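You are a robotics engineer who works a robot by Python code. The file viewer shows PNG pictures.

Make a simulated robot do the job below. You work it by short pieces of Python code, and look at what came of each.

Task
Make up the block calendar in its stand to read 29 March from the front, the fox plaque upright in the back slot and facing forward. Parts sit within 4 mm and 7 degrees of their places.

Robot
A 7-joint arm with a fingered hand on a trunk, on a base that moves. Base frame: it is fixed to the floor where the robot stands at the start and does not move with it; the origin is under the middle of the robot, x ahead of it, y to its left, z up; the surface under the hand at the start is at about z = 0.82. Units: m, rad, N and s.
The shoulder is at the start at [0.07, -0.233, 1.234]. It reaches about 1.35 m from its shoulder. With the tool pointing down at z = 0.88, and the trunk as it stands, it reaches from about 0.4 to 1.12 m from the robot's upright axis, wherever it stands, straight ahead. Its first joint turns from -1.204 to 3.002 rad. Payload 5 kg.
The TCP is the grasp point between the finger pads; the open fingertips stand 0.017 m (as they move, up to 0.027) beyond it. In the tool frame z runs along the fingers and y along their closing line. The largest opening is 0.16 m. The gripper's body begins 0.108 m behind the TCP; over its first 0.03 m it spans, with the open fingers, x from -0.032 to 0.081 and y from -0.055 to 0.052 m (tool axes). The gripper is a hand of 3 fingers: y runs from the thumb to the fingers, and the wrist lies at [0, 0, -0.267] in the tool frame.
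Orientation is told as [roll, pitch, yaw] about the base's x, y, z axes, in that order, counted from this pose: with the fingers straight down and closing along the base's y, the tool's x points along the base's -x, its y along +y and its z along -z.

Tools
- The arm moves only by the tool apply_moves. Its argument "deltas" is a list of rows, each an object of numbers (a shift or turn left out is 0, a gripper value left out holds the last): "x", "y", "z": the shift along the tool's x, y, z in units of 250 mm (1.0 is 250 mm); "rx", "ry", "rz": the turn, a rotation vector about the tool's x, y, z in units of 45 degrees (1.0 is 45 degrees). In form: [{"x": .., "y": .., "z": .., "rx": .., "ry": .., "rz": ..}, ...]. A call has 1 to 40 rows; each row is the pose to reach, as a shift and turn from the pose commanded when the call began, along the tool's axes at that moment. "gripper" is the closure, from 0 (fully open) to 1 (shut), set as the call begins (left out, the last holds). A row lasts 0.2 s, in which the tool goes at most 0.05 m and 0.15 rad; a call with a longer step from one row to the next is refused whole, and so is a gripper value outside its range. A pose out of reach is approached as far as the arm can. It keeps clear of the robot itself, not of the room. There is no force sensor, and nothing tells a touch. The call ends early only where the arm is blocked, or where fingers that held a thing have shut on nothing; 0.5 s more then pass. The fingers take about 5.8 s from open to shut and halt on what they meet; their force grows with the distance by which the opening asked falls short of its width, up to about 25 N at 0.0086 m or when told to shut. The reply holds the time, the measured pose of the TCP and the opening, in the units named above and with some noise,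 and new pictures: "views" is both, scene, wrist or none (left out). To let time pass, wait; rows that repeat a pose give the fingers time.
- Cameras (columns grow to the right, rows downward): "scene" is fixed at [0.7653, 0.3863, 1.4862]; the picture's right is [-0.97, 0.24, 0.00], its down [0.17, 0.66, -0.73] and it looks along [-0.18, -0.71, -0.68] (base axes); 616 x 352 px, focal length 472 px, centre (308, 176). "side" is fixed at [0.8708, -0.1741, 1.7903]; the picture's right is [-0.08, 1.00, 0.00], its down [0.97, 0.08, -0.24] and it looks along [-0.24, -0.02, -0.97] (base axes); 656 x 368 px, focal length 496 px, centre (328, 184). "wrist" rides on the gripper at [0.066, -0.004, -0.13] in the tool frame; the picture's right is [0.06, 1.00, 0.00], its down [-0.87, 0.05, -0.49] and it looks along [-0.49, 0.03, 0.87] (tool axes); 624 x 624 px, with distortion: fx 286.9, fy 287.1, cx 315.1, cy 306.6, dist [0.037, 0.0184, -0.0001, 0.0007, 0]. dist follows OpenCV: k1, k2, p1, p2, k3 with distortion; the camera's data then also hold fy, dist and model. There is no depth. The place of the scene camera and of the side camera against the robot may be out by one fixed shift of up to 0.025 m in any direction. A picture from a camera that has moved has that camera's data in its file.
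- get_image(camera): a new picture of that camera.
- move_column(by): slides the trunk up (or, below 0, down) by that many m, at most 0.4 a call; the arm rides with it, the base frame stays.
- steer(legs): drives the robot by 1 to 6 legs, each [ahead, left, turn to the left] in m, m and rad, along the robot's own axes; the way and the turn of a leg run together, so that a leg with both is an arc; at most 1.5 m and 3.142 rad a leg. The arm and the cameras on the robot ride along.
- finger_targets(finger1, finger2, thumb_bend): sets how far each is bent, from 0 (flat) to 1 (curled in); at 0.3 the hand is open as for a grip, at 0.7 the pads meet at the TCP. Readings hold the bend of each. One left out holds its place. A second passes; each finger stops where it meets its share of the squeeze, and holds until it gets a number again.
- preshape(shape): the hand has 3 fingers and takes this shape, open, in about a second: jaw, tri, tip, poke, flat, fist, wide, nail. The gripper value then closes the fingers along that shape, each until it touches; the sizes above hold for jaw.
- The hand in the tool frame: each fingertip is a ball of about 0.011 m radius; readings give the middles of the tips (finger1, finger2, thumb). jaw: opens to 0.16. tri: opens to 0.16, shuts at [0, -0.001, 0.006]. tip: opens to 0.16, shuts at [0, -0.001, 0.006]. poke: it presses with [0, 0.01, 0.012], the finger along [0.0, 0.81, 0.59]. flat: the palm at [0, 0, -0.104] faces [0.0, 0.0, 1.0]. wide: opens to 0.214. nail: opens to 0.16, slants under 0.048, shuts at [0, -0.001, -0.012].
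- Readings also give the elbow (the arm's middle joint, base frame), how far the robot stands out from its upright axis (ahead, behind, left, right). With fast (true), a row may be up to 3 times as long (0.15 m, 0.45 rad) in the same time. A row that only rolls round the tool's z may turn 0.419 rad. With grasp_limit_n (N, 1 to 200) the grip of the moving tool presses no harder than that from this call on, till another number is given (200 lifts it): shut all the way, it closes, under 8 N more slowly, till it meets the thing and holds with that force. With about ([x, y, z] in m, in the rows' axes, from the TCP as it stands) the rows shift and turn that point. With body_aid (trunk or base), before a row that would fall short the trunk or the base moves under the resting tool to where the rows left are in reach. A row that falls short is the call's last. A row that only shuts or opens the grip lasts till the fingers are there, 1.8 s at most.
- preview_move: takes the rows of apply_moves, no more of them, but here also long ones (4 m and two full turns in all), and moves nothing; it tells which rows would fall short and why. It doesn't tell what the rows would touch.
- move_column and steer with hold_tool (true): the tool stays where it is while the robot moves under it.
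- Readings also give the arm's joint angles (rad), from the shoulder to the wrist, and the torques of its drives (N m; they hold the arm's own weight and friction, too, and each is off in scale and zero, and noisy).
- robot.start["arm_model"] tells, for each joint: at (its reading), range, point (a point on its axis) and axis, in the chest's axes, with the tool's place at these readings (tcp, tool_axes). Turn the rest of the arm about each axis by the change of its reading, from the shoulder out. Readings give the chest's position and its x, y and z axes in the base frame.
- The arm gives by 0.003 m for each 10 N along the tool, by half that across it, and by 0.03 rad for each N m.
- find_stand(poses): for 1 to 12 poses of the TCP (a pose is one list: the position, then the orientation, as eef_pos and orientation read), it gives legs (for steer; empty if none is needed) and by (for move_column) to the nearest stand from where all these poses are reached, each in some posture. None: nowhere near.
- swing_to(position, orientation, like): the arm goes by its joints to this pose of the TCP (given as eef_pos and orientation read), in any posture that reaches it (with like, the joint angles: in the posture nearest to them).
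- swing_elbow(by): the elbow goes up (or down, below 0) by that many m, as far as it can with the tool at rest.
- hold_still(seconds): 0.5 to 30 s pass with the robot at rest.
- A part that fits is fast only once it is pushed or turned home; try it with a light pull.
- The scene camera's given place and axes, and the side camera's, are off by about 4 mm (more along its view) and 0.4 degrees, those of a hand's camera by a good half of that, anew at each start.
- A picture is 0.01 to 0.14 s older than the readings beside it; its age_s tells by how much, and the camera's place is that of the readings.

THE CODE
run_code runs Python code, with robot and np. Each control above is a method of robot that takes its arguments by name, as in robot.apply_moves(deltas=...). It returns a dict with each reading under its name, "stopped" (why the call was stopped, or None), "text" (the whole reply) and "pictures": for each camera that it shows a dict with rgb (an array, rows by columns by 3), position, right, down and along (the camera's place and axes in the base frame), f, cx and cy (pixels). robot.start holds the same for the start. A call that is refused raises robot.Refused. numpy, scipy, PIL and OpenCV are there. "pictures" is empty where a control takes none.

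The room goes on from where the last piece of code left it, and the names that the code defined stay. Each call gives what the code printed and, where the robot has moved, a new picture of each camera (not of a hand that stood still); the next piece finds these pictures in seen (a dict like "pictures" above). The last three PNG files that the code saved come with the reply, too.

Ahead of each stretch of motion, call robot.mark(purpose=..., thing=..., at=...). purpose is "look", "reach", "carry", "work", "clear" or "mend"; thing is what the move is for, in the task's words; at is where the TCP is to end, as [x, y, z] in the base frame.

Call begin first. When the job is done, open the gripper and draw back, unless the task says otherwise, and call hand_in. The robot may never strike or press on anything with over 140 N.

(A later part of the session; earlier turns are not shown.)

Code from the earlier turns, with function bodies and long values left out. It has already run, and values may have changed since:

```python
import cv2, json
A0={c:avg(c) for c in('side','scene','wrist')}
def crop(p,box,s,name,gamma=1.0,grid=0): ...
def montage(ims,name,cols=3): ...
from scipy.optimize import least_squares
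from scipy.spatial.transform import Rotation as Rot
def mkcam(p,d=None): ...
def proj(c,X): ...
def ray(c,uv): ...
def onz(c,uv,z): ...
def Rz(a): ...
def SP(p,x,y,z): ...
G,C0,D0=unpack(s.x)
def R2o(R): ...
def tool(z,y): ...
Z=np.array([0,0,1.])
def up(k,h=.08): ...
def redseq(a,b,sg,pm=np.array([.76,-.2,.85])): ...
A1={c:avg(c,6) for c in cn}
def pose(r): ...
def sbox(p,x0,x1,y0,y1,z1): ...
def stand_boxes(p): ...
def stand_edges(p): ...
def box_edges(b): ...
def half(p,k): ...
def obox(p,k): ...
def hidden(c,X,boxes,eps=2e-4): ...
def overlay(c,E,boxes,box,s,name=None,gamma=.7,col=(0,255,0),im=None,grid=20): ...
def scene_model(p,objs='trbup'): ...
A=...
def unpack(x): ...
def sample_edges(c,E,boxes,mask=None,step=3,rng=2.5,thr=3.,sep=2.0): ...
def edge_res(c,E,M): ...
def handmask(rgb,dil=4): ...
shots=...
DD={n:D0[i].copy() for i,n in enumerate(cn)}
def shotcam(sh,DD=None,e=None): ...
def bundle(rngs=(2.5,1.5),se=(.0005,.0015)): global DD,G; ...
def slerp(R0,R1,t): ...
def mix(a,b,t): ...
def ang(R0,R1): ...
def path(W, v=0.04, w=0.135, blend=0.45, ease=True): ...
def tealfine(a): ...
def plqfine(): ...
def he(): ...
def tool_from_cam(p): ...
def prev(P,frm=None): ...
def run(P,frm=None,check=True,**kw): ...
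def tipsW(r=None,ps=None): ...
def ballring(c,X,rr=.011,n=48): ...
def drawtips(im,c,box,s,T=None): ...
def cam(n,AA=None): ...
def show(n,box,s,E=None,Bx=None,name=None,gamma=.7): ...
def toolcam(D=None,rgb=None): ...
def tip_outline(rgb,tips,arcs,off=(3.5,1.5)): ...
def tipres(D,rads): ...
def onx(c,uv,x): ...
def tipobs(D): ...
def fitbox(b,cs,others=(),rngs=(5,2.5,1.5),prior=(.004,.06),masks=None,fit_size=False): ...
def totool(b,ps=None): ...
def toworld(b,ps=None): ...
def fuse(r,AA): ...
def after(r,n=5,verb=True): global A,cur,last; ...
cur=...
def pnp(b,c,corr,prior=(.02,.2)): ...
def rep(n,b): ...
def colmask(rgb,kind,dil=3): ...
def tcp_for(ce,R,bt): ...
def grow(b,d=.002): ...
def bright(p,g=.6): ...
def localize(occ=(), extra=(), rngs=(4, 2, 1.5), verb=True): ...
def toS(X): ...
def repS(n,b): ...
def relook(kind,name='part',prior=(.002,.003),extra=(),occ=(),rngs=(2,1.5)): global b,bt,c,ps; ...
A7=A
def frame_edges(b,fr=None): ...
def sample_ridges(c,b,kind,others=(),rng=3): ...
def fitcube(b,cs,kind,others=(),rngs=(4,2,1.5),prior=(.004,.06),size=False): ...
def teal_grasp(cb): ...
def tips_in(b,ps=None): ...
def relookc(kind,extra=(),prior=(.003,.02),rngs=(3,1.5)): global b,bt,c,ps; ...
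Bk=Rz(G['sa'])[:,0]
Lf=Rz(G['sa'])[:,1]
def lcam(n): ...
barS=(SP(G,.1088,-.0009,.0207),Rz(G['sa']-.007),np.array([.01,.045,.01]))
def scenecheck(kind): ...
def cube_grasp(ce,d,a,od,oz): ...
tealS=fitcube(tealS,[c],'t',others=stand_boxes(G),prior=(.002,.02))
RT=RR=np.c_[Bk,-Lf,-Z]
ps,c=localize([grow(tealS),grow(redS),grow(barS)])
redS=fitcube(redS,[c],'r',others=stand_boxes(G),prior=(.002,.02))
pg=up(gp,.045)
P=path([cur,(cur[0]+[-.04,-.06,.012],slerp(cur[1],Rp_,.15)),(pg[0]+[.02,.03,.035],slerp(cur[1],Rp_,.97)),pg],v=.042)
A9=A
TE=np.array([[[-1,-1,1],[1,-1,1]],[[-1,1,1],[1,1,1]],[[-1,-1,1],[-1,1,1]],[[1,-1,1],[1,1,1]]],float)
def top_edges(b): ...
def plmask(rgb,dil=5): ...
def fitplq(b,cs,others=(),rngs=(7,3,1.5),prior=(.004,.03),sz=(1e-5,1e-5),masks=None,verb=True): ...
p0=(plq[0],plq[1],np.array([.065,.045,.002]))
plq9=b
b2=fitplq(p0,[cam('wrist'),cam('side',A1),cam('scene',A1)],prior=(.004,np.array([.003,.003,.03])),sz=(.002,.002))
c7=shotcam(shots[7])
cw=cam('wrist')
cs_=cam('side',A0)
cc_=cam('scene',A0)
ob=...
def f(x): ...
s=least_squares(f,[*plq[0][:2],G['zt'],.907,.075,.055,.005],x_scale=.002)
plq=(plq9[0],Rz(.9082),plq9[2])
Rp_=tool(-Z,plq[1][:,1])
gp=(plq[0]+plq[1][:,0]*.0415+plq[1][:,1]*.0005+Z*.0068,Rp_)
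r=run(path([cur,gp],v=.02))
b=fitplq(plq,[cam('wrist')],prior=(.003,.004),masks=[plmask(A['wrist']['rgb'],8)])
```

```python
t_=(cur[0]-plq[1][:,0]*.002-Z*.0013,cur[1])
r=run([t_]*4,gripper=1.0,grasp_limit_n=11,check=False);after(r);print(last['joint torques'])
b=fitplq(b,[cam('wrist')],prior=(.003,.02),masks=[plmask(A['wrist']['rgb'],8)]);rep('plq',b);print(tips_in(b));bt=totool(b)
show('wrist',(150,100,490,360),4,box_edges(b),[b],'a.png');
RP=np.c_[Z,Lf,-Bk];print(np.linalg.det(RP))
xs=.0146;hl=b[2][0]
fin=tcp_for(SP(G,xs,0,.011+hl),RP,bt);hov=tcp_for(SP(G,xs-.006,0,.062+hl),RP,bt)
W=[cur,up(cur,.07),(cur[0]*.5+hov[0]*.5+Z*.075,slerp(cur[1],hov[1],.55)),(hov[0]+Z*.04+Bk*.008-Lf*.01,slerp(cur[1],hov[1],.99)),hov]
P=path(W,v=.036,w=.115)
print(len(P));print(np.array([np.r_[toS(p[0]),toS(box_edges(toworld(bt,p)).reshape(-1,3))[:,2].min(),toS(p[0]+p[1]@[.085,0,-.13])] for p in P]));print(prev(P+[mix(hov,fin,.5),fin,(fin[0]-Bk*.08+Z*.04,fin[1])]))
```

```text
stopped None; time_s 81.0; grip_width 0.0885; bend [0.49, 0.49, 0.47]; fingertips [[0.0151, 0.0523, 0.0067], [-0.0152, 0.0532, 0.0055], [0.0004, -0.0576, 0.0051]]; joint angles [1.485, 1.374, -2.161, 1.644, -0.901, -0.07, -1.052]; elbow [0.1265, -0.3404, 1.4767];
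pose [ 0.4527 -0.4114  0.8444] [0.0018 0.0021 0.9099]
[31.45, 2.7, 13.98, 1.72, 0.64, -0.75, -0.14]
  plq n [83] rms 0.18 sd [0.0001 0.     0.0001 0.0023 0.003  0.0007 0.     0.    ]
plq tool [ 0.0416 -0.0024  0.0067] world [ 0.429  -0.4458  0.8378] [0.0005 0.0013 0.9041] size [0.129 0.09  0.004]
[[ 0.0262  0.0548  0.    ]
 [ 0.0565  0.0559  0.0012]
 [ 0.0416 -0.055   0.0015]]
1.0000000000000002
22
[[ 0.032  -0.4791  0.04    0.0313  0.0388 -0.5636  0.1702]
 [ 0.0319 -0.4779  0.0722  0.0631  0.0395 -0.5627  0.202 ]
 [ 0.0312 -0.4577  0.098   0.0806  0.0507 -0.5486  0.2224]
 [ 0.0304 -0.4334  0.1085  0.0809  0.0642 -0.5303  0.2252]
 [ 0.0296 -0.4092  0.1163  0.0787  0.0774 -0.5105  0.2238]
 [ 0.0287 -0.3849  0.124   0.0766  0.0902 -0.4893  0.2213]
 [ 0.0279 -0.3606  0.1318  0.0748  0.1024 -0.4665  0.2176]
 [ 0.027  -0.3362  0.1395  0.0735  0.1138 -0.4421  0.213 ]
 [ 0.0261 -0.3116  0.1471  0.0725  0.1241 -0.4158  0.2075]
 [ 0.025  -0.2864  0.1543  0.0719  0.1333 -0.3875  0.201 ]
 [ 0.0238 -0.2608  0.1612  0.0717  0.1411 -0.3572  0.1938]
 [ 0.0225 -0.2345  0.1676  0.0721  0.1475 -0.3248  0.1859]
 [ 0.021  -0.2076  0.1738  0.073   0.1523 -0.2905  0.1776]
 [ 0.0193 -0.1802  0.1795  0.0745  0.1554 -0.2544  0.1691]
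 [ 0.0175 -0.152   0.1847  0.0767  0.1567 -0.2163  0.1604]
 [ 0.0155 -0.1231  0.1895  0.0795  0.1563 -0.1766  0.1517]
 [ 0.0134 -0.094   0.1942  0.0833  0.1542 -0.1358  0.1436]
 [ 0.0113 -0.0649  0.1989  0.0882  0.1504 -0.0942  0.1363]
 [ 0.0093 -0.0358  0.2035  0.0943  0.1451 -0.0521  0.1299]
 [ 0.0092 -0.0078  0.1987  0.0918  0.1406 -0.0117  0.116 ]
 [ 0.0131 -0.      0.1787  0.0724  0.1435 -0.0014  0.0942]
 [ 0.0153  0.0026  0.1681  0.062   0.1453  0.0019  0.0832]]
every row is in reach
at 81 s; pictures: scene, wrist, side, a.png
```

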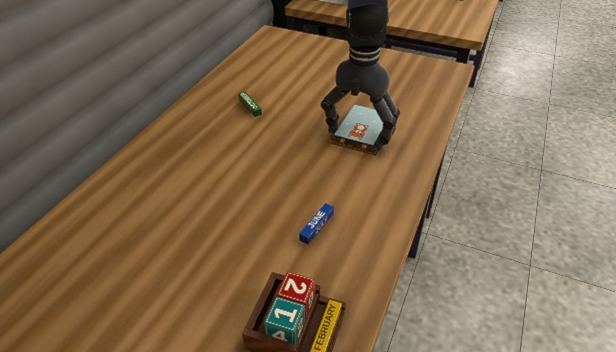

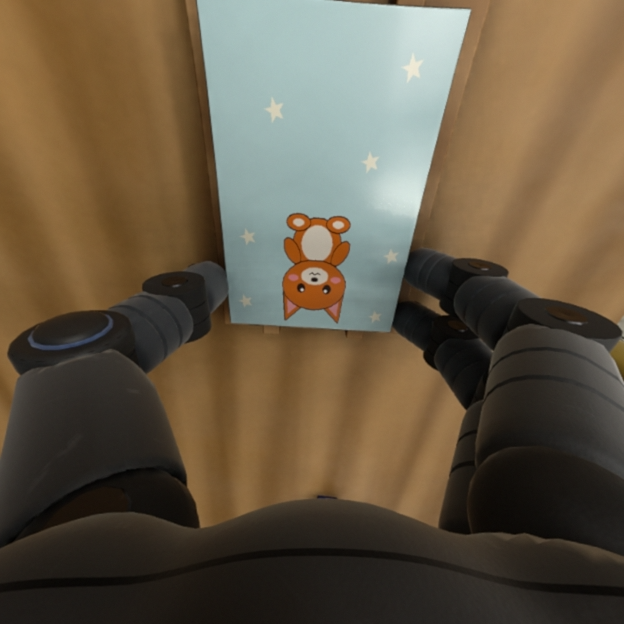

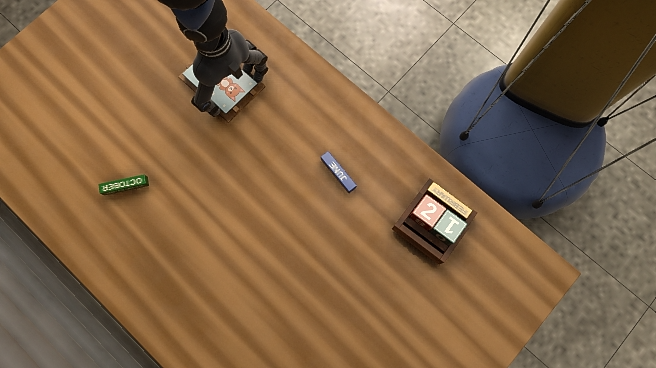

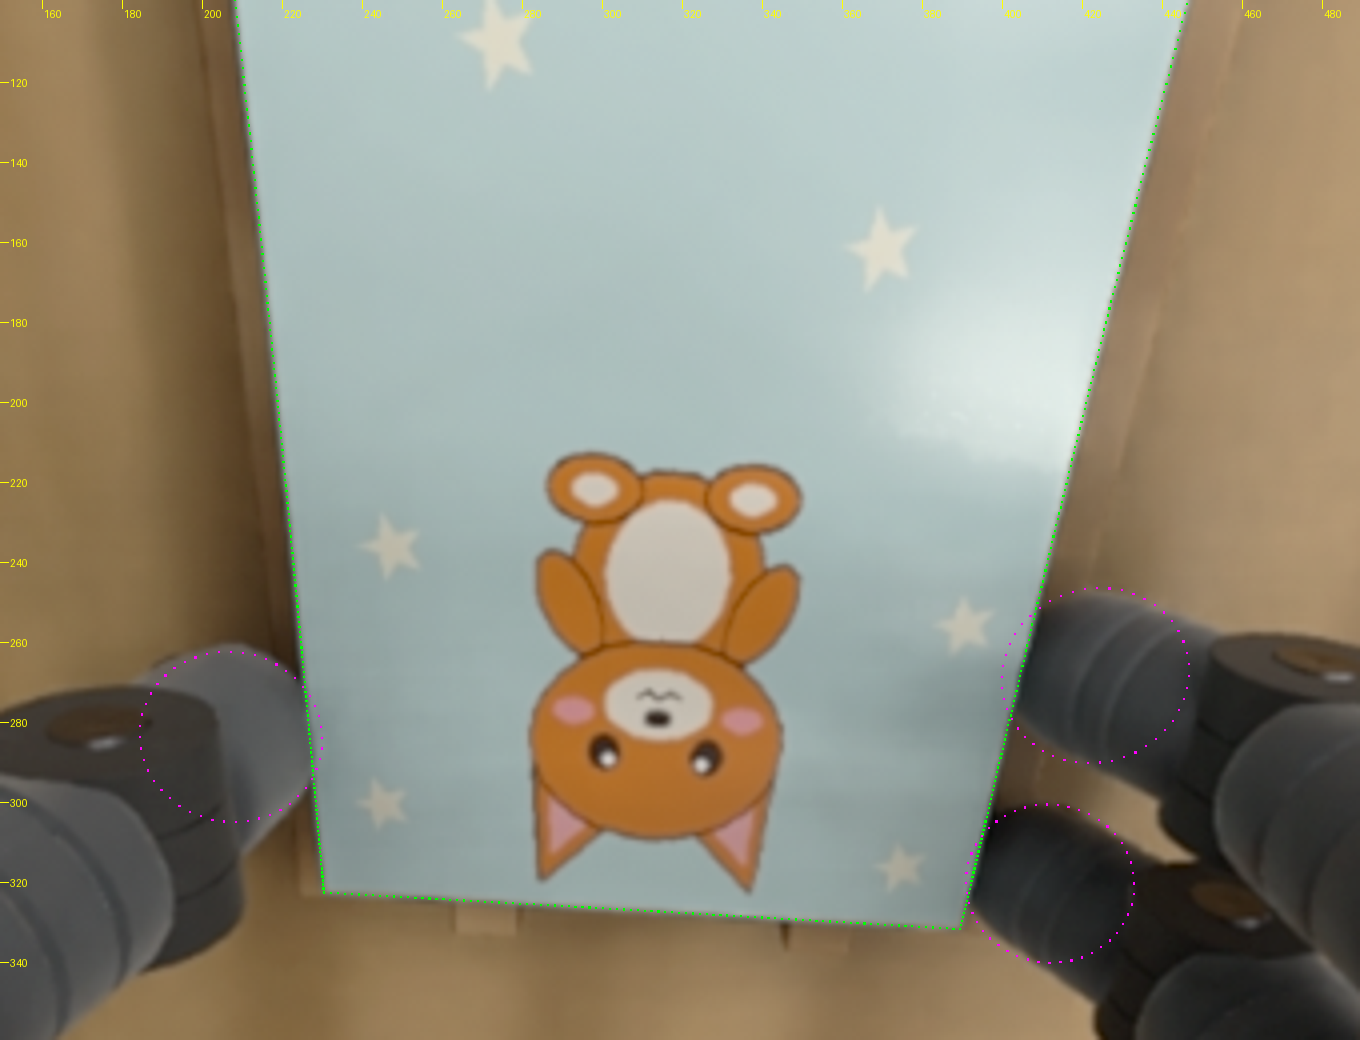

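```python
robot.mark(purpose='carry',thing='fox plaque',at=fin[0].round(3).tolist())
bt0=bt
r=run([up(cur,.004),up(cur,.011),up(cur,.018)]);after(r)
b=fitplq(toworld(bt),[cam('wrist')],prior=(.003,.05),masks=[plmask(A['wrist']['rgb'],8)]);rep('plq',b);bt=totool(b);print(bt[0]-bt0[0],Rot.from_matrix(bt[1]@bt0[1].T).as_rotvec())
assert np.linalg.norm(bt[0]-bt0[0])<.002 and ang(bt[1],bt0[1])<.04
hov=tcp_for(SP(G,xs-.005,0,.064+hl),RP,bt)
W=[cur,up(cur,.055),(cur[0]*.5+hov[0]*.5+Z*.068,slerp(cur[1],hov[1],.55)),(hov[0]+Z*.04+Bk*.008-Lf*.01,slerp(cur[1],hov[1],.99)),hov]
r=run(path(W,v=.036,w=.115));after(r);print(hov[0],R2o(hov[1]))
b=fitplq(toworld(bt),[cam('wrist')],others=[grow(redS),grow(tealS)],prior=(.003,.05),masks=[plmask(A['wrist']['rgb'],8)]);rep('plq',b);bt=totool(b);print(bt[0]-bt0[0],Rot.from_matrix(bt[1]@bt0[1].T).as_rotvec())
E=np.r_[box_edges(b),frame_edges(redS),frame_edges(tealS),stand_edges(G)];Bx=[b,barS,tealS,redS]+stand_boxes(G)
show('wrist',(60,0,600,360),3,E,Bx,'a.png');
montage([overlay(lcam('side'),E,Bx,(385,175,485,275),8),overlay(lcam('scene'),E,Bx,(215,205,345,352),6)],'b.png',2)
```

```text
stopped None; time_s 82.0; grip_width 0.0855; bend [0.5, 0.5, 0.48]; fingertips [[0.0156, 0.0517, 0.0062], [-0.0147, 0.0511, 0.0066], [-0.0001, -0.0568, 0.005]]; joint angles [1.508, 1.396, -2.14, 1.665, -0.941, -0.073, -1.054]; elbow [0.1151, -0.3402, 1.482];
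pose [ 0.453  -0.4129  0.862 ] [-0.0004  0.001   0.9098]
  plq n [85] rms 0.3 sd [0.0001 0.     0.0001 0.0024 0.0028 0.0007 0.     0.    ]
plq tool [ 0.0416 -0.0026  0.0076] world [ 0.4295 -0.4473  0.8545] [-0.0024 -0.0239  0.904 ] size [0.129 0.09  0.004]
[-0.0001 -0.0002  0.0009] [ 0.0008 -0.0242  0.    ]
stopped None; time_s 87.9; grip_width 0.0851; bend [0.5, 0.5, 0.48]; fingertips [[0.0156, 0.0517, 0.0062], [-0.0147, 0.0511, 0.0066], [-0.0001, -0.0568, 0.005]]; joint angles [0.124, 0.702, -1.213, 2.049, 1.401, -0.347, -1.377]; elbow [0.142, -0.1239, 1.0666];
pose [ 0.733  -0.0181  0.9906] [-0.1451 -1.5446 -0.4347]
[ 0.7293 -0.0164  0.9907] [-0.2308 -1.5451 -0.345 ]
  plq n [64] rms 0.32 sd [0.0001 0.0001 0.0002 0.0019 0.0026 0.0045 0.     0.    ]
plq tool [ 0.041  -0.0027  0.0072] world [ 0.7366 -0.0238  0.9494] [ 0.204  -1.5515 -0.7871] size [0.129 0.09  0.004]
[-0.0006 -0.0003  0.0006] [ 0.0018 -0.0062  0.0019]
at 88 s; pictures: scene, wrist, side, a.png, b.png
```

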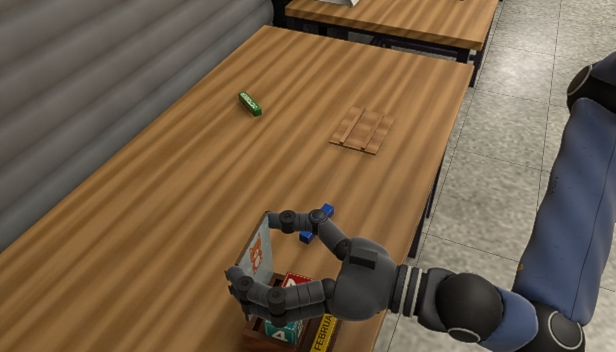

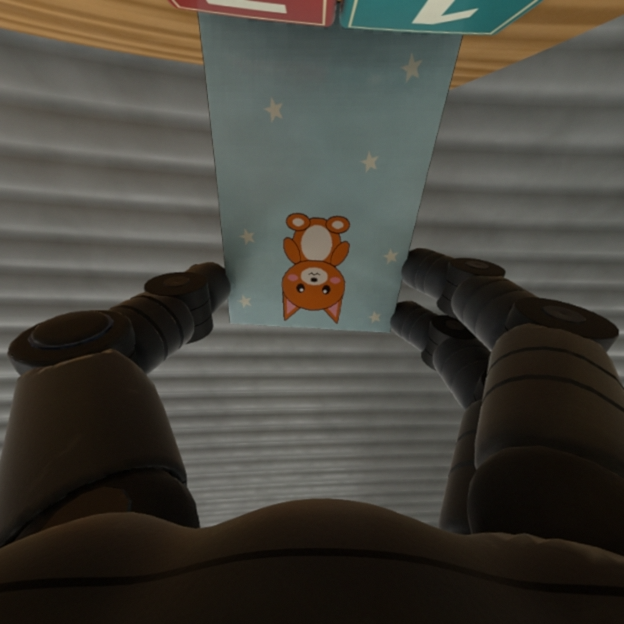

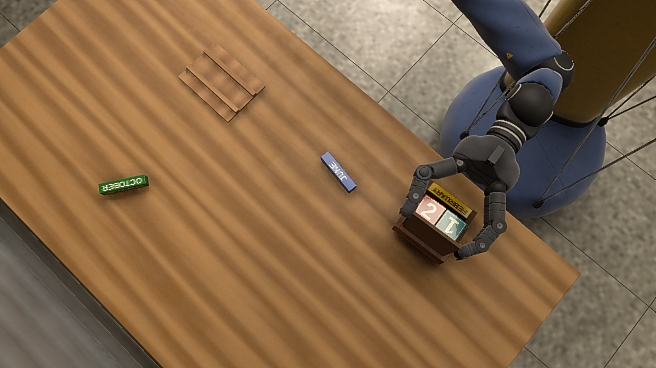

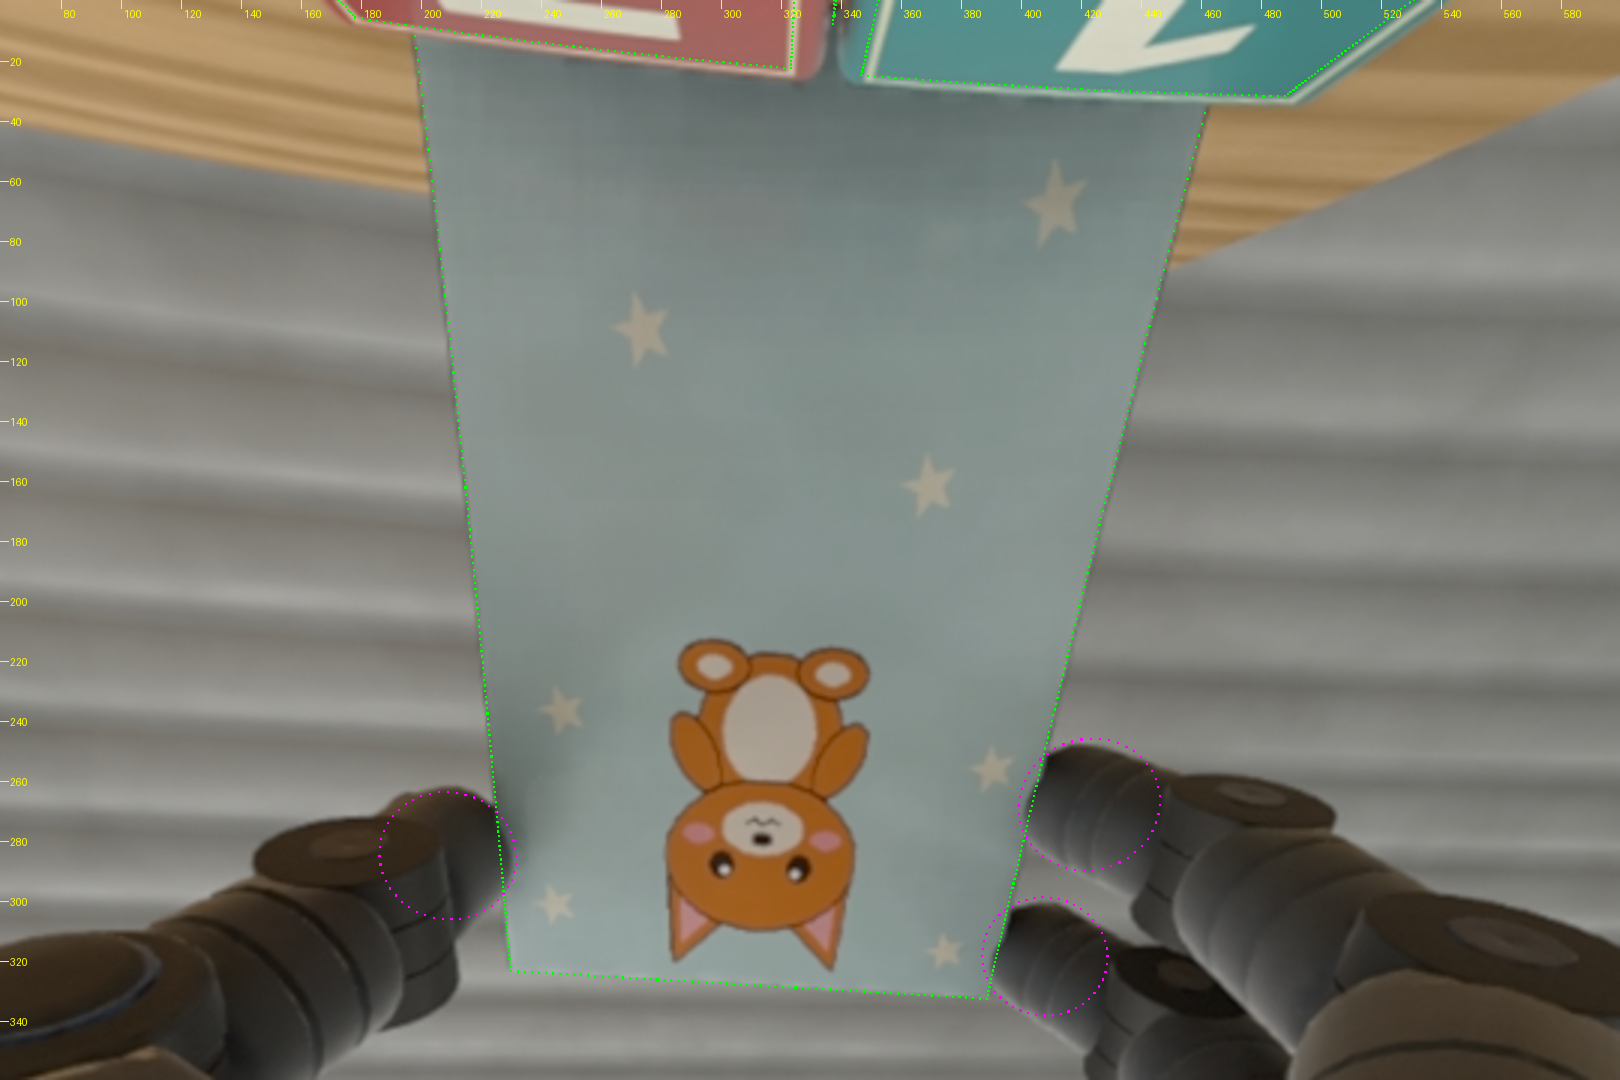

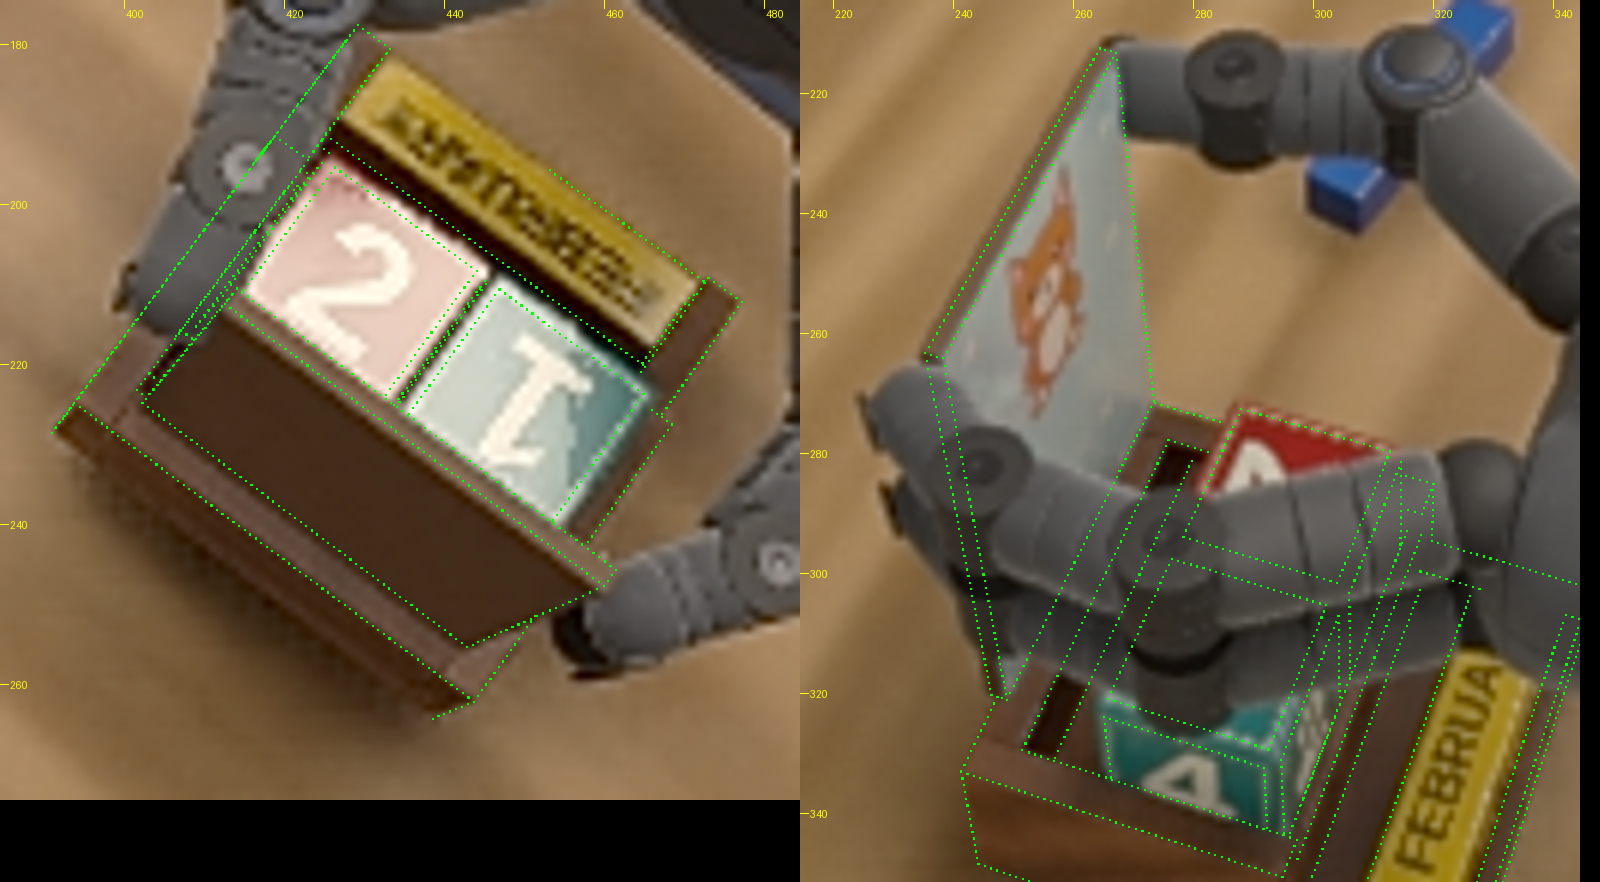

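```python
def loc_cubes(rngs=(5,3,2)):
    e=np.zeros(6)
    for rng in rngs:
        c=mkcam(A['wrist'],DD['wrist']+e);Ms=[(frame_edges(x),sample_ridges(c,x,k,stand_boxes(G)+[o],rng)) for x,k,o in((tealS,'t',redS),(redS,'r',tealS))]
        e=least_squares(lambda e:np.concatenate([edge_res(mkcam(A['wrist'],DD['wrist']+e),E,M)/1.5 for E,M in Ms if len(M)]+[e[:3]/.001,e[3:]/.002]),e,x_scale=.001,loss='soft_l1').x
    c=mkcam(A['wrist'],DD['wrist']+e);tc=toolcam();Rt=c['R']@tc['R'].T;ps=(c['t']-Rt@tc['t'],Rt);print('  loc n',[len(M) for E,M in Ms],ps[0]-cur[0]);return ps,c
def repP(n,b):
    print(n,'lower R',toS(b[0]+b[1]@(b[2]*[-1,-1,0])),'lower L',toS(b[0]+b[1]@(b[2]*[-1,1,0])),'top mid',toS(b[0]+b[1]@(b[2]*[1,0,0])))
def finger_boxes(ps):
    B=[];T=np.array(last['fingertips'])
    for t,sg in zip(T,(1,1,-1)):
        B.append(toworld((np.array([t[0],t[1]+sg*.006,-.045]),np.eye(3),np.array([.0135,.018,.062])),ps))
    return B
def fit_fixed(b,ps,thick=False):
    cs=[lcam('side'),lcam('scene')];oth=stand_boxes(G)+[tealS,redS]+finger_boxes(ps);ce,R,hh=b
    for rng in(1.5,1.2):
        Ms=[sample_edges(c,box_edges((ce,R,hh)),[(ce,R,hh)]+oth,None,rng=rng,step=2,thr=4,sep=1.8) for c in cs]
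        def bx(x): return (ce+x[:3],Rot.from_rotvec(x[3:6]).as_matrix()@R,hh+[0,0,x[6]])
        def f(x):
            b2=bx(x);E=box_edges(b2)
            return np.concatenate([edge_res(c,E,M)/.5 for c,M in zip(cs,Ms) if M is not None]+[(b2[0]-b[0])/[.002,.002,.0005],Rot.from_matrix(b2[1]@b[1].T).as_rotvec()/.01,[(b2[2]-b[2])[2]/(.001 if thick else 1e-5)]])
        s=least_squares(f,np.zeros(7),x_scale=.002,loss='soft_l1');ce,R,hh=bx(s.x)
    print('  fixed n',[0 if M is None else len(M) for M in Ms],'thick',2*hh[2]);return ce,R,hh
def relookp():
    global ps,c,b,bt,bf_
    ps,c=loc_cubes()
    b=fitplq(toworld(bt,ps),[c],others=[grow(redS),grow(tealS)]+finger_boxes(ps),rngs=(5,2,1.5),prior=(.002,.03),verb=False);bt=totool(b,ps)
    print('  in hand',bt[0]-bt0[0],Rot.from_matrix(bt[1]@bt0[1].T).as_rotvec(),'torques',last['joint torques']);repP('wrist',b)
    bf_=fit_fixed(b,ps);repP('fixed',bf_)
relookp();repP('thick',fit_fixed(b,ps,True))
def showp(x):
    E=np.r_[box_edges(x),stand_edges(G)];Bx=[x,barS,tealS,redS]+stand_boxes(G)+finger_boxes(ps)
    montage([overlay(lcam('side'),E,Bx,(388,200,468,272),11,gamma=.55),overlay(lcam('scene'),E,Bx,(225,205,305,345),7,gamma=.55)],'b.png',2)
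showp(bf_)
```

```text
loc n [3, 0] [-0.0004 -0.0006 -0.0001]
  in hand [-0.0005 -0.0003  0.0005] [ 0.0039 -0.0076  0.0026] torques [21.59, 17.1, 7.15, 15.44, 1.49, 1.14, -0.25]
wrist lower R [ 0.0075 -0.0448  0.064 ] lower L [0.0068 0.0452 0.0644] top mid [ 0.0049 -0.0004  0.1932]
  fixed n [76, 71] thick 0.004052921998161302
fixed lower R [ 0.0057 -0.0462  0.065 ] lower L [0.0048 0.0438 0.065 ] top mid [ 0.0038 -0.0012  0.194 ]
  fixed n [76, 72] thick 0.005403783489461267
thick lower R [ 0.006  -0.0449  0.065 ] lower L [0.0056 0.0451 0.0652] top mid [ 0.0039 -0.0002  0.1941]
at 88 s; pictures: b.png
```

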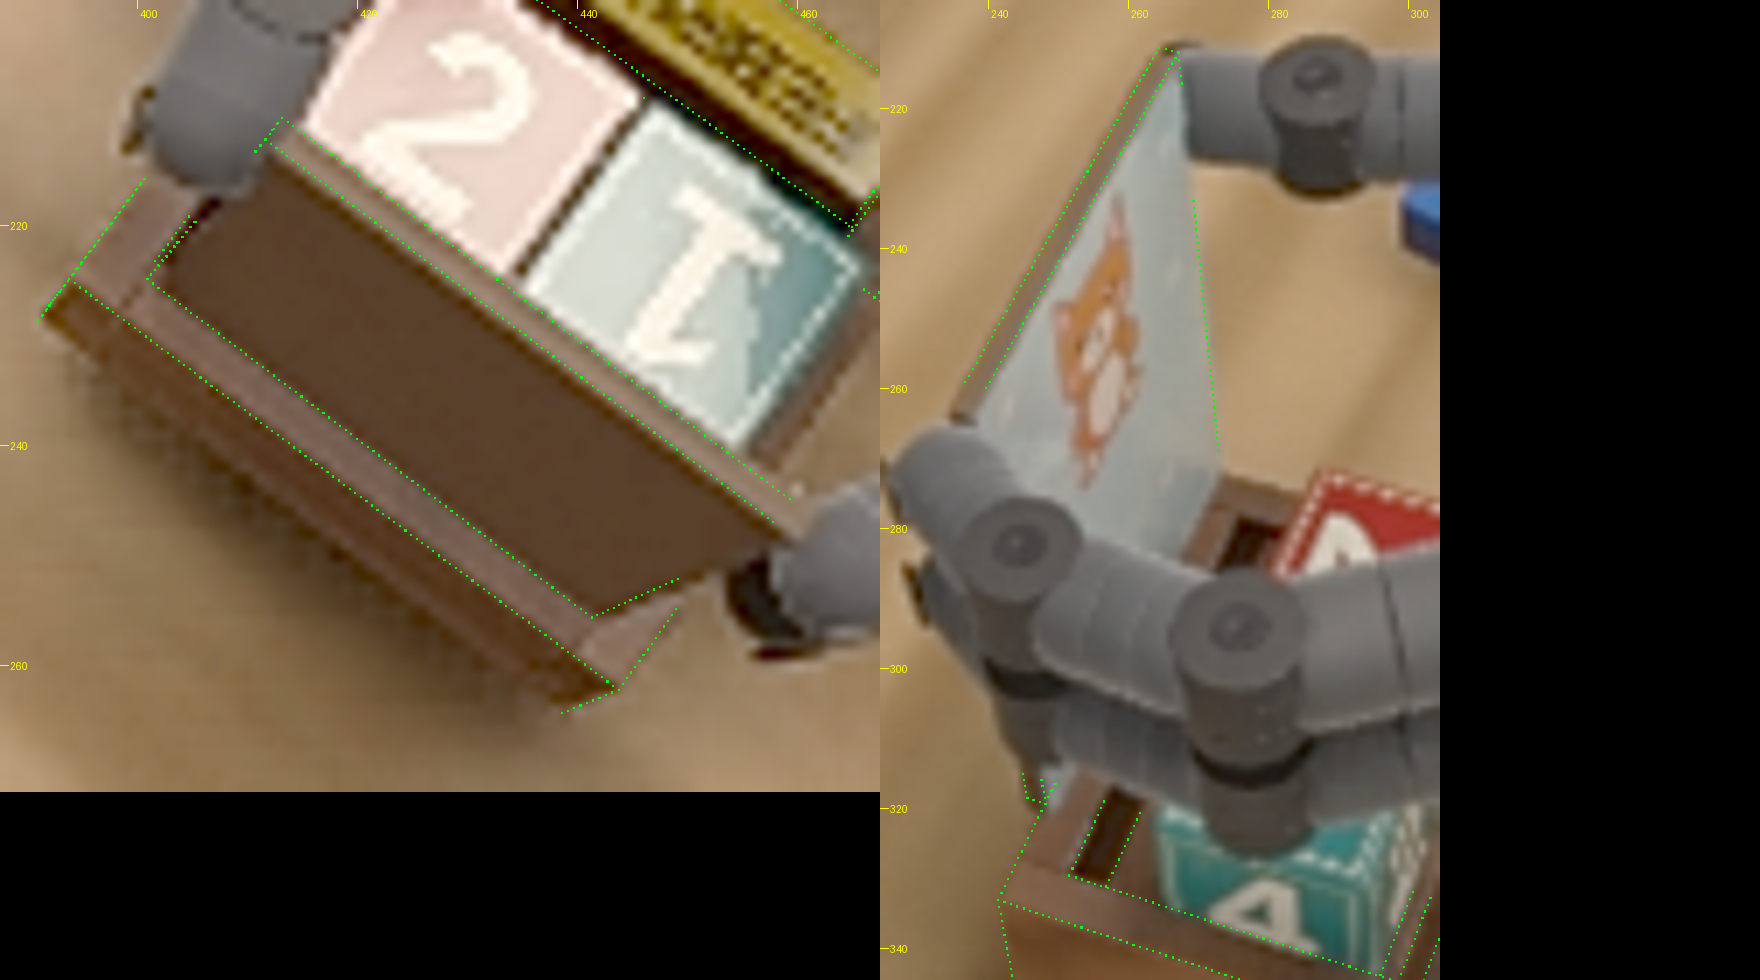

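```python
def thk(x): return (x[0]-x[1][:,2]*.0005,x[1],np.array([x[2][0],x[2][1],.0025]))
bt=thk(bt);bt0=thk(bt0)
def pl_at(x,y,z,R=None):
    R=RP if R is None else R;return tcp_for(SP(G,x,y,z)+R[:,0]*hl,R,bt)
tgt=pl_at(.0162,0,.0485);m=pl_at(.0145,0,.057)
r=run([mix(ps,m,.5),m,mix(m,tgt,.6),tgt],frm=ps);after(r);relookp();showp(bf_)
```

```text
stopped None; time_s 89.0; grip_width 0.0851; bend [0.5, 0.5, 0.48]; fingertips [[0.0156, 0.0517, 0.0062], [-0.0147, 0.0511, 0.0066], [-0.0001, -0.0568, 0.005]]; joint angles [0.01, 0.667, -1.098, 2.025, 1.314, -0.255, -1.365]; elbow [0.1097, -0.0889, 1.0535];
pose [ 0.7214 -0.0116  0.9738] [-1.1539 -1.5621  0.5797]
  loc n [13, 6] [0.0005 0.0002 0.0005]
  in hand [-0.0002 -0.0003  0.0002] [ 0.0061 -0.0099  0.0029] torques [18.73, 15.2, 7.51, 17.38, 1.23, 0.91, -0.14]
wrist lower R [ 0.0175 -0.0449  0.0479] lower L [0.0172 0.0451 0.0479] top mid [ 0.0183 -0.      0.1769]
  fixed n [74, 69] thick 0.005005407663578071
fixed lower R [ 0.0174 -0.045   0.0488] lower L [0.0174 0.045  0.0489] top mid [ 0.0178 -0.0002  0.1778]
at 89 s; pictures: scene, wrist, side, b.png
```

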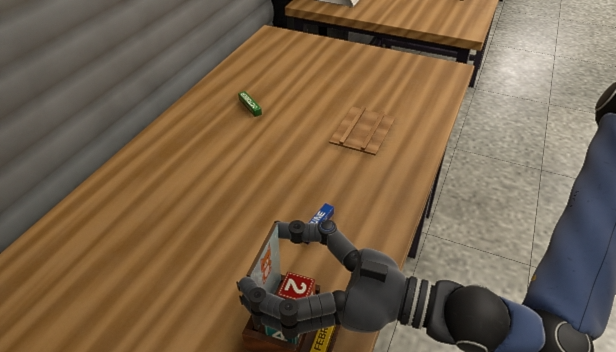

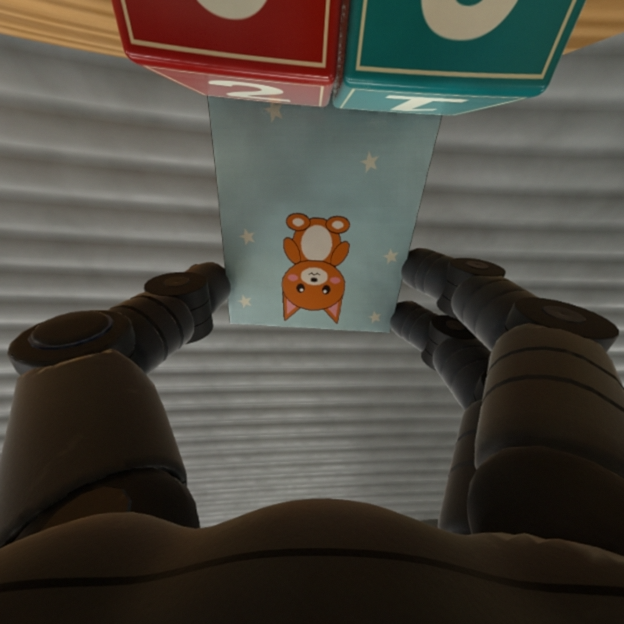

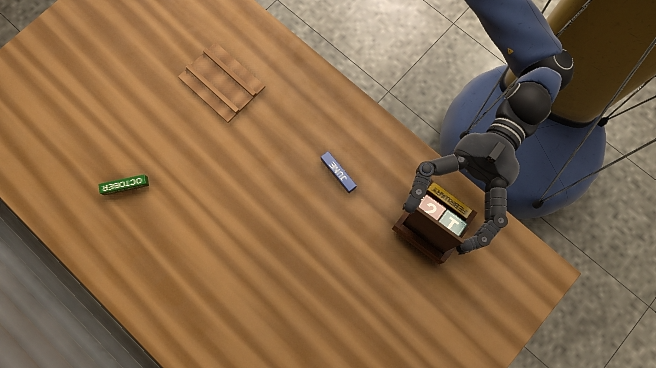

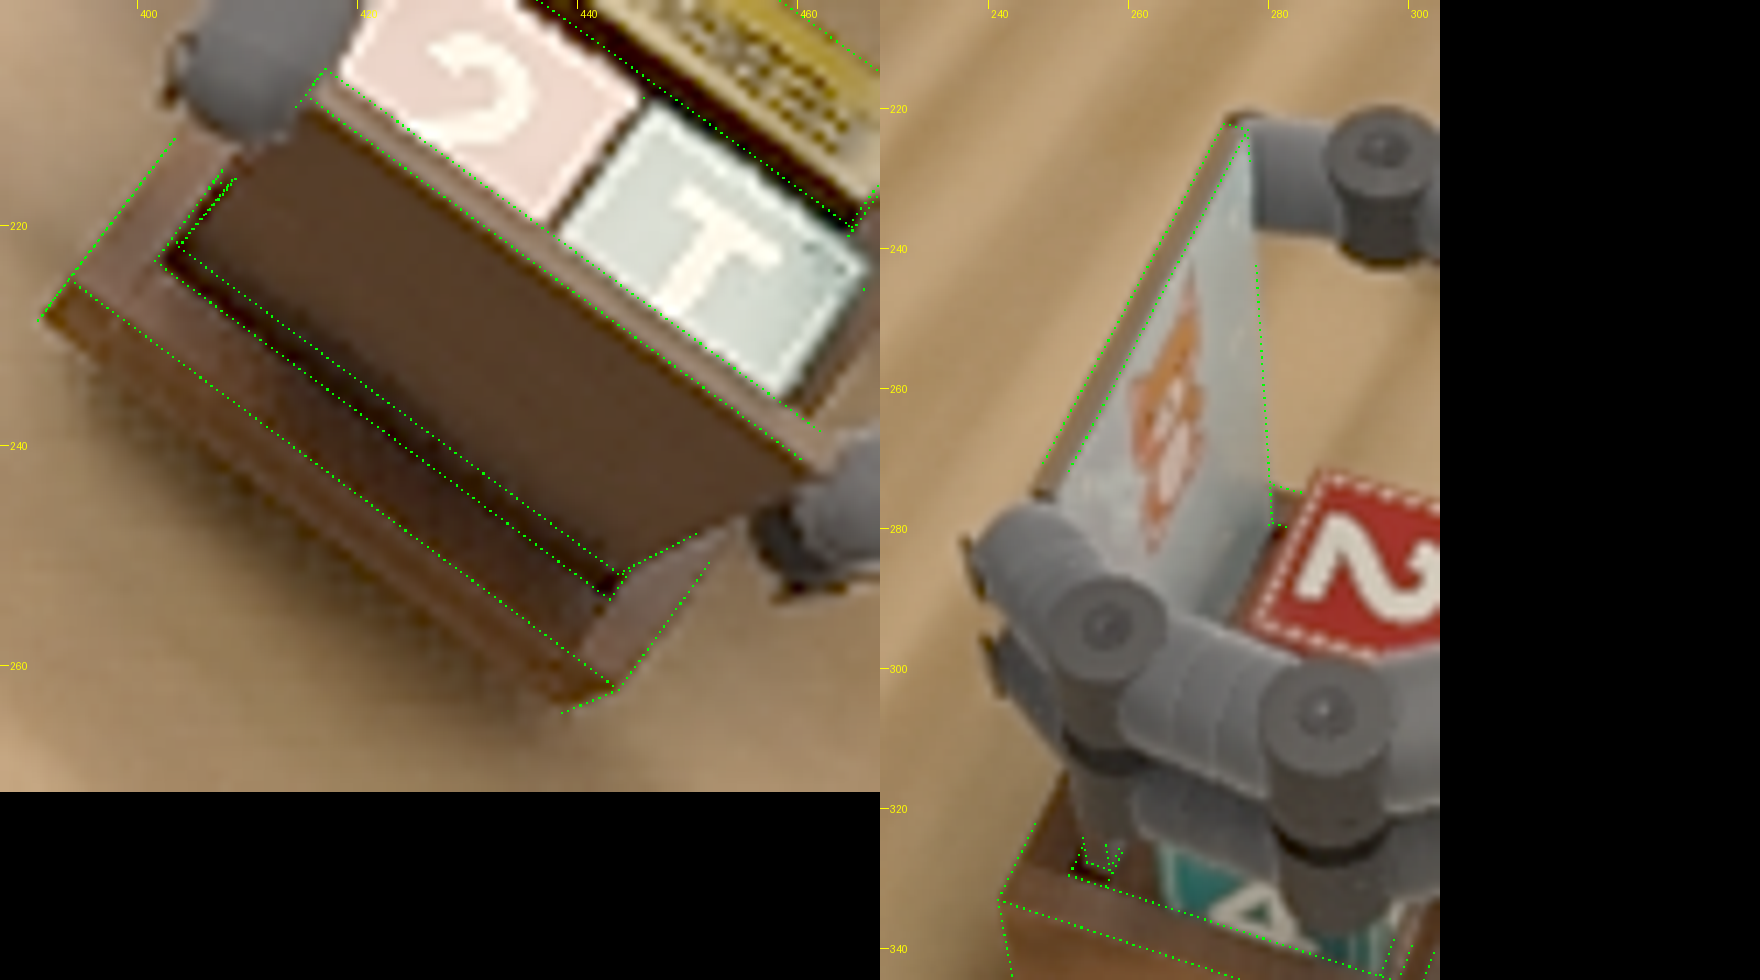

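```python
r=run([pl_at(.0166,0,.0445),pl_at(.016,0,.0415),pl_at(.0148,0,.041),pl_at(.0141,0,.041)],frm=ps);after(r);relookp();showp(bf_)
```

```text
stopped None; time_s 90.3; grip_width 0.0851; bend [0.5, 0.5, 0.48]; fingertips [[0.0156, 0.0517, 0.0062], [-0.0147, 0.0511, 0.0066], [-0.0001, -0.0568, 0.005]]; joint angles [-0.077, 0.625, -0.963, 2.021, 1.196, -0.227, -1.372]; elbow [0.0803, -0.0587, 1.0412];
pose [ 0.7249 -0.0129  0.9663] [-0.5641 -1.5531 -0.0016]
  loc n [17, 14] [-0.0004  0.0003  0.    ]
  in hand [-0.0005 -0.0006 -0.0002] [-0.0068  0.0051 -0.0013] torques [16.87, 14.5, 6.97, 17.36, 1.48, 1.15, -0.22]
wrist lower R [ 0.0163 -0.0453  0.0403] lower L [0.0179 0.0446 0.0398] top mid [0.0146 0.0004 0.1691]
  fixed n [75, 69] thick 0.005005266085095455
fixed lower R [ 0.0151 -0.0454  0.0409] lower L [0.0159 0.0445 0.0405] top mid [0.0146 0.0001 0.1697]
at 90 s; pictures: scene, wrist, side, b.png
```

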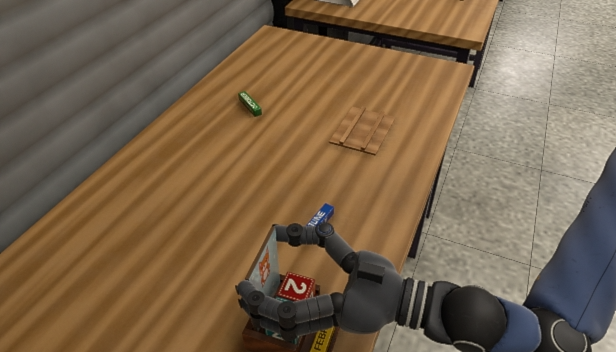

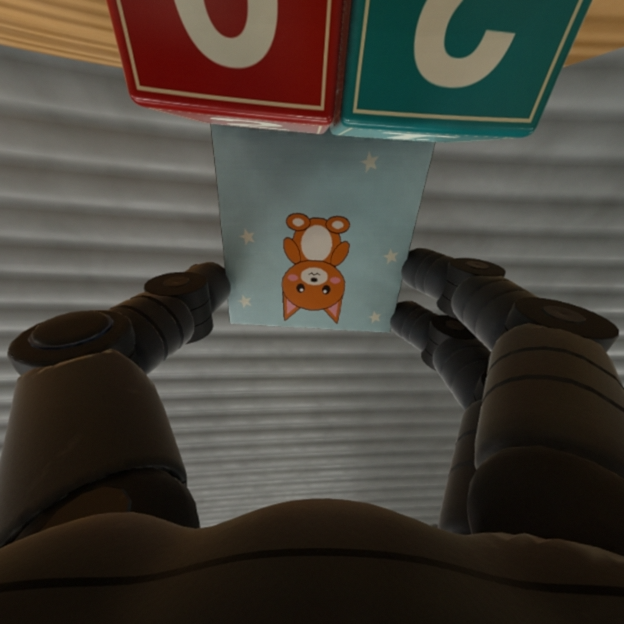

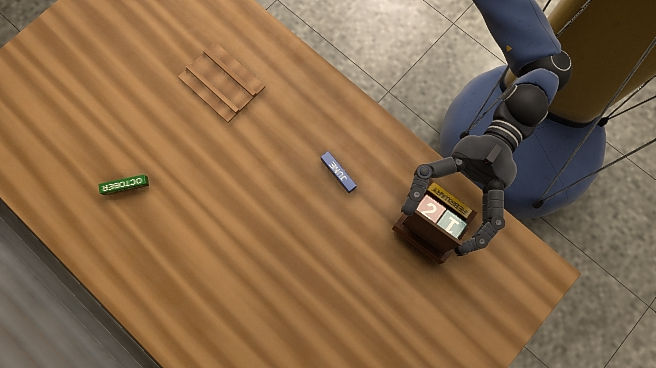

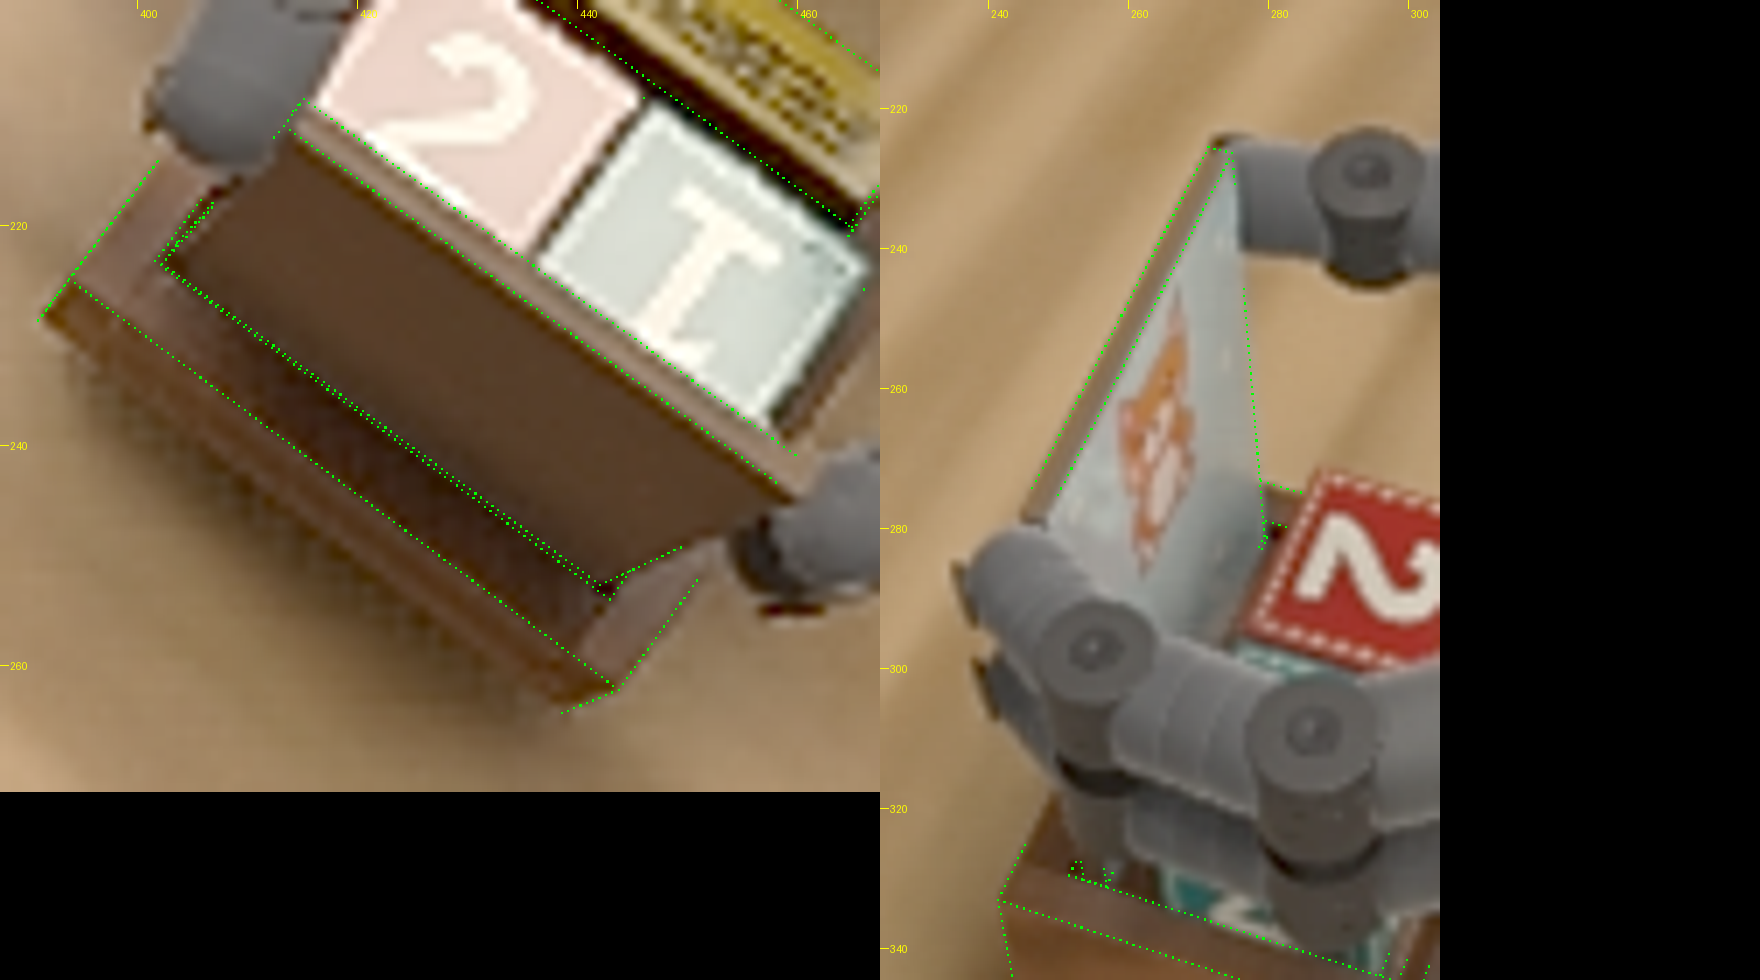

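```python
def star(c,u,rr):
    for _ in range(3):
        x0,y0=int(round(u[0]-rr)),int(round(u[1]-rr));w=c['rgb'][y0:y0+2*rr,x0:x0+2*rr].astype(float);v=w[...,0]-.5*w[...,2]
        bg=np.median(v);v=np.clip(v-bg-.25*(np.percentile(v,99)-bg),0,None);yy,xx=np.mgrid[:2*rr,:2*rr];v*=((xx+.5+x0-u[0])**2+(yy+.5+y0-u[1])**2<rr*rr)
        u=np.array([x0+.5+(v*xx).sum()/v.sum(),y0+.5+(v*yy).sum()/v.sum()])
    return u
c9=cam('wrist',A9);ST=[]
for u in[(388,97),(289,127),(360,164),(266,222),(377,237),(263,274),(366,286)]:
    dd=ray(c9,star(c9,np.array(u,float),9));n_=plq9[1][:,2];X=c9['t']+dd*((plq9[0]+n_*plq9[2][2]-c9['t'])@n_)/(dd@n_);ST.append(((X-plq9[0])@plq9[1])/plq9[2])
ST=np.array(ST)
btref=(bt0[0]+[-.0004,-.0003,.0004],Rot.from_rotvec([.003,-.007,.002]).as_matrix()@bt0[1],bt0[2])
def starcheck(idx):
    tc=toolcam(rgb=A['wrist']['rgb']);U=proj(tc,(ST*btref[2])@btref[1].T+btref[0])
    return np.array([star(tc,U[i],10)-U[i] for i in idx])
print(starcheck([2,3,4,5,6]).round(2))
bt=btref;b=toworld(bt,ps);repP('wrist',b);bf_=fit_fixed(b,ps);repP('fixed',bf_)
```

```text
[[ 0.7  -1.04]
 [ 0.33 -0.79]
 [ 0.4  -0.38]
 [ 0.01 -0.16]
 [ 0.47 -0.17]]
wrist lower R [ 0.0154 -0.0448  0.0401] lower L [0.0161 0.0452 0.0399] top mid [0.0148 0.0005 0.169 ]
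  fixed n [74, 69] thick 0.005005196753744064
fixed lower R [ 0.0151 -0.0454  0.0409] lower L [0.0159 0.0446 0.0406] top mid [0.0146 0.0001 0.1697]
at 90 s; pictures: none, as the robot has not moved
```

```python
def relookp():
    global ps,c,b,bf_
    ps,c=loc_cubes();b=toworld(bt,ps);print('  stars',starcheck([3,4,5,6]).round(2).tolist(),'torques',last['joint torques']);repP('wrist',b);bf_=fit_fixed(b,ps);repP('fixed',bf_)
r=run([pl_at(.0141,.0002,.0402),pl_at(.014,.0002,.0398),pl_at(.014,.0002,.037),pl_at(.0142,.0002,.033)],frm=ps);after(r);relookp();showp(bf_)
```

```text
stopped None; time_s 91.3; grip_width 0.0851; bend [0.5, 0.5, 0.48]; fingertips [[0.0151, 0.0517, 0.0055], [-0.0147, 0.0511, 0.0066], [-0.0001, -0.0568, 0.005]]; joint angles [-0.077, 0.616, -0.962, 2.0, 1.201, -0.213, -1.36]; elbow [0.0795, -0.0561, 1.0356];
pose [ 0.7245 -0.0135  0.9599] [-0.7732 -1.5625  0.1976]
  loc n [19, 18] [ 0.0008 -0.0005  0.0009]
  stars [[0.07, -0.39], [0.42, -0.24], [0.01, -0.11], [0.38, -0.19]] torques [16.17, 13.64, 6.54, 17.17, 1.36, 1.17, -0.17]
wrist lower R [ 0.0133 -0.0452  0.0344] lower L [0.0131 0.0448 0.0345] top mid [ 0.0135 -0.0003  0.1635]
  fixed n [53, 68] thick 0.005004677948193172
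fixed lower R [ 0.0148 -0.0447  0.0355] lower L [0.0148 0.0453 0.0358] top mid [ 0.0131 -0.0002  0.1646]
at 91 s; pictures: scene, wrist, side, b.png
```

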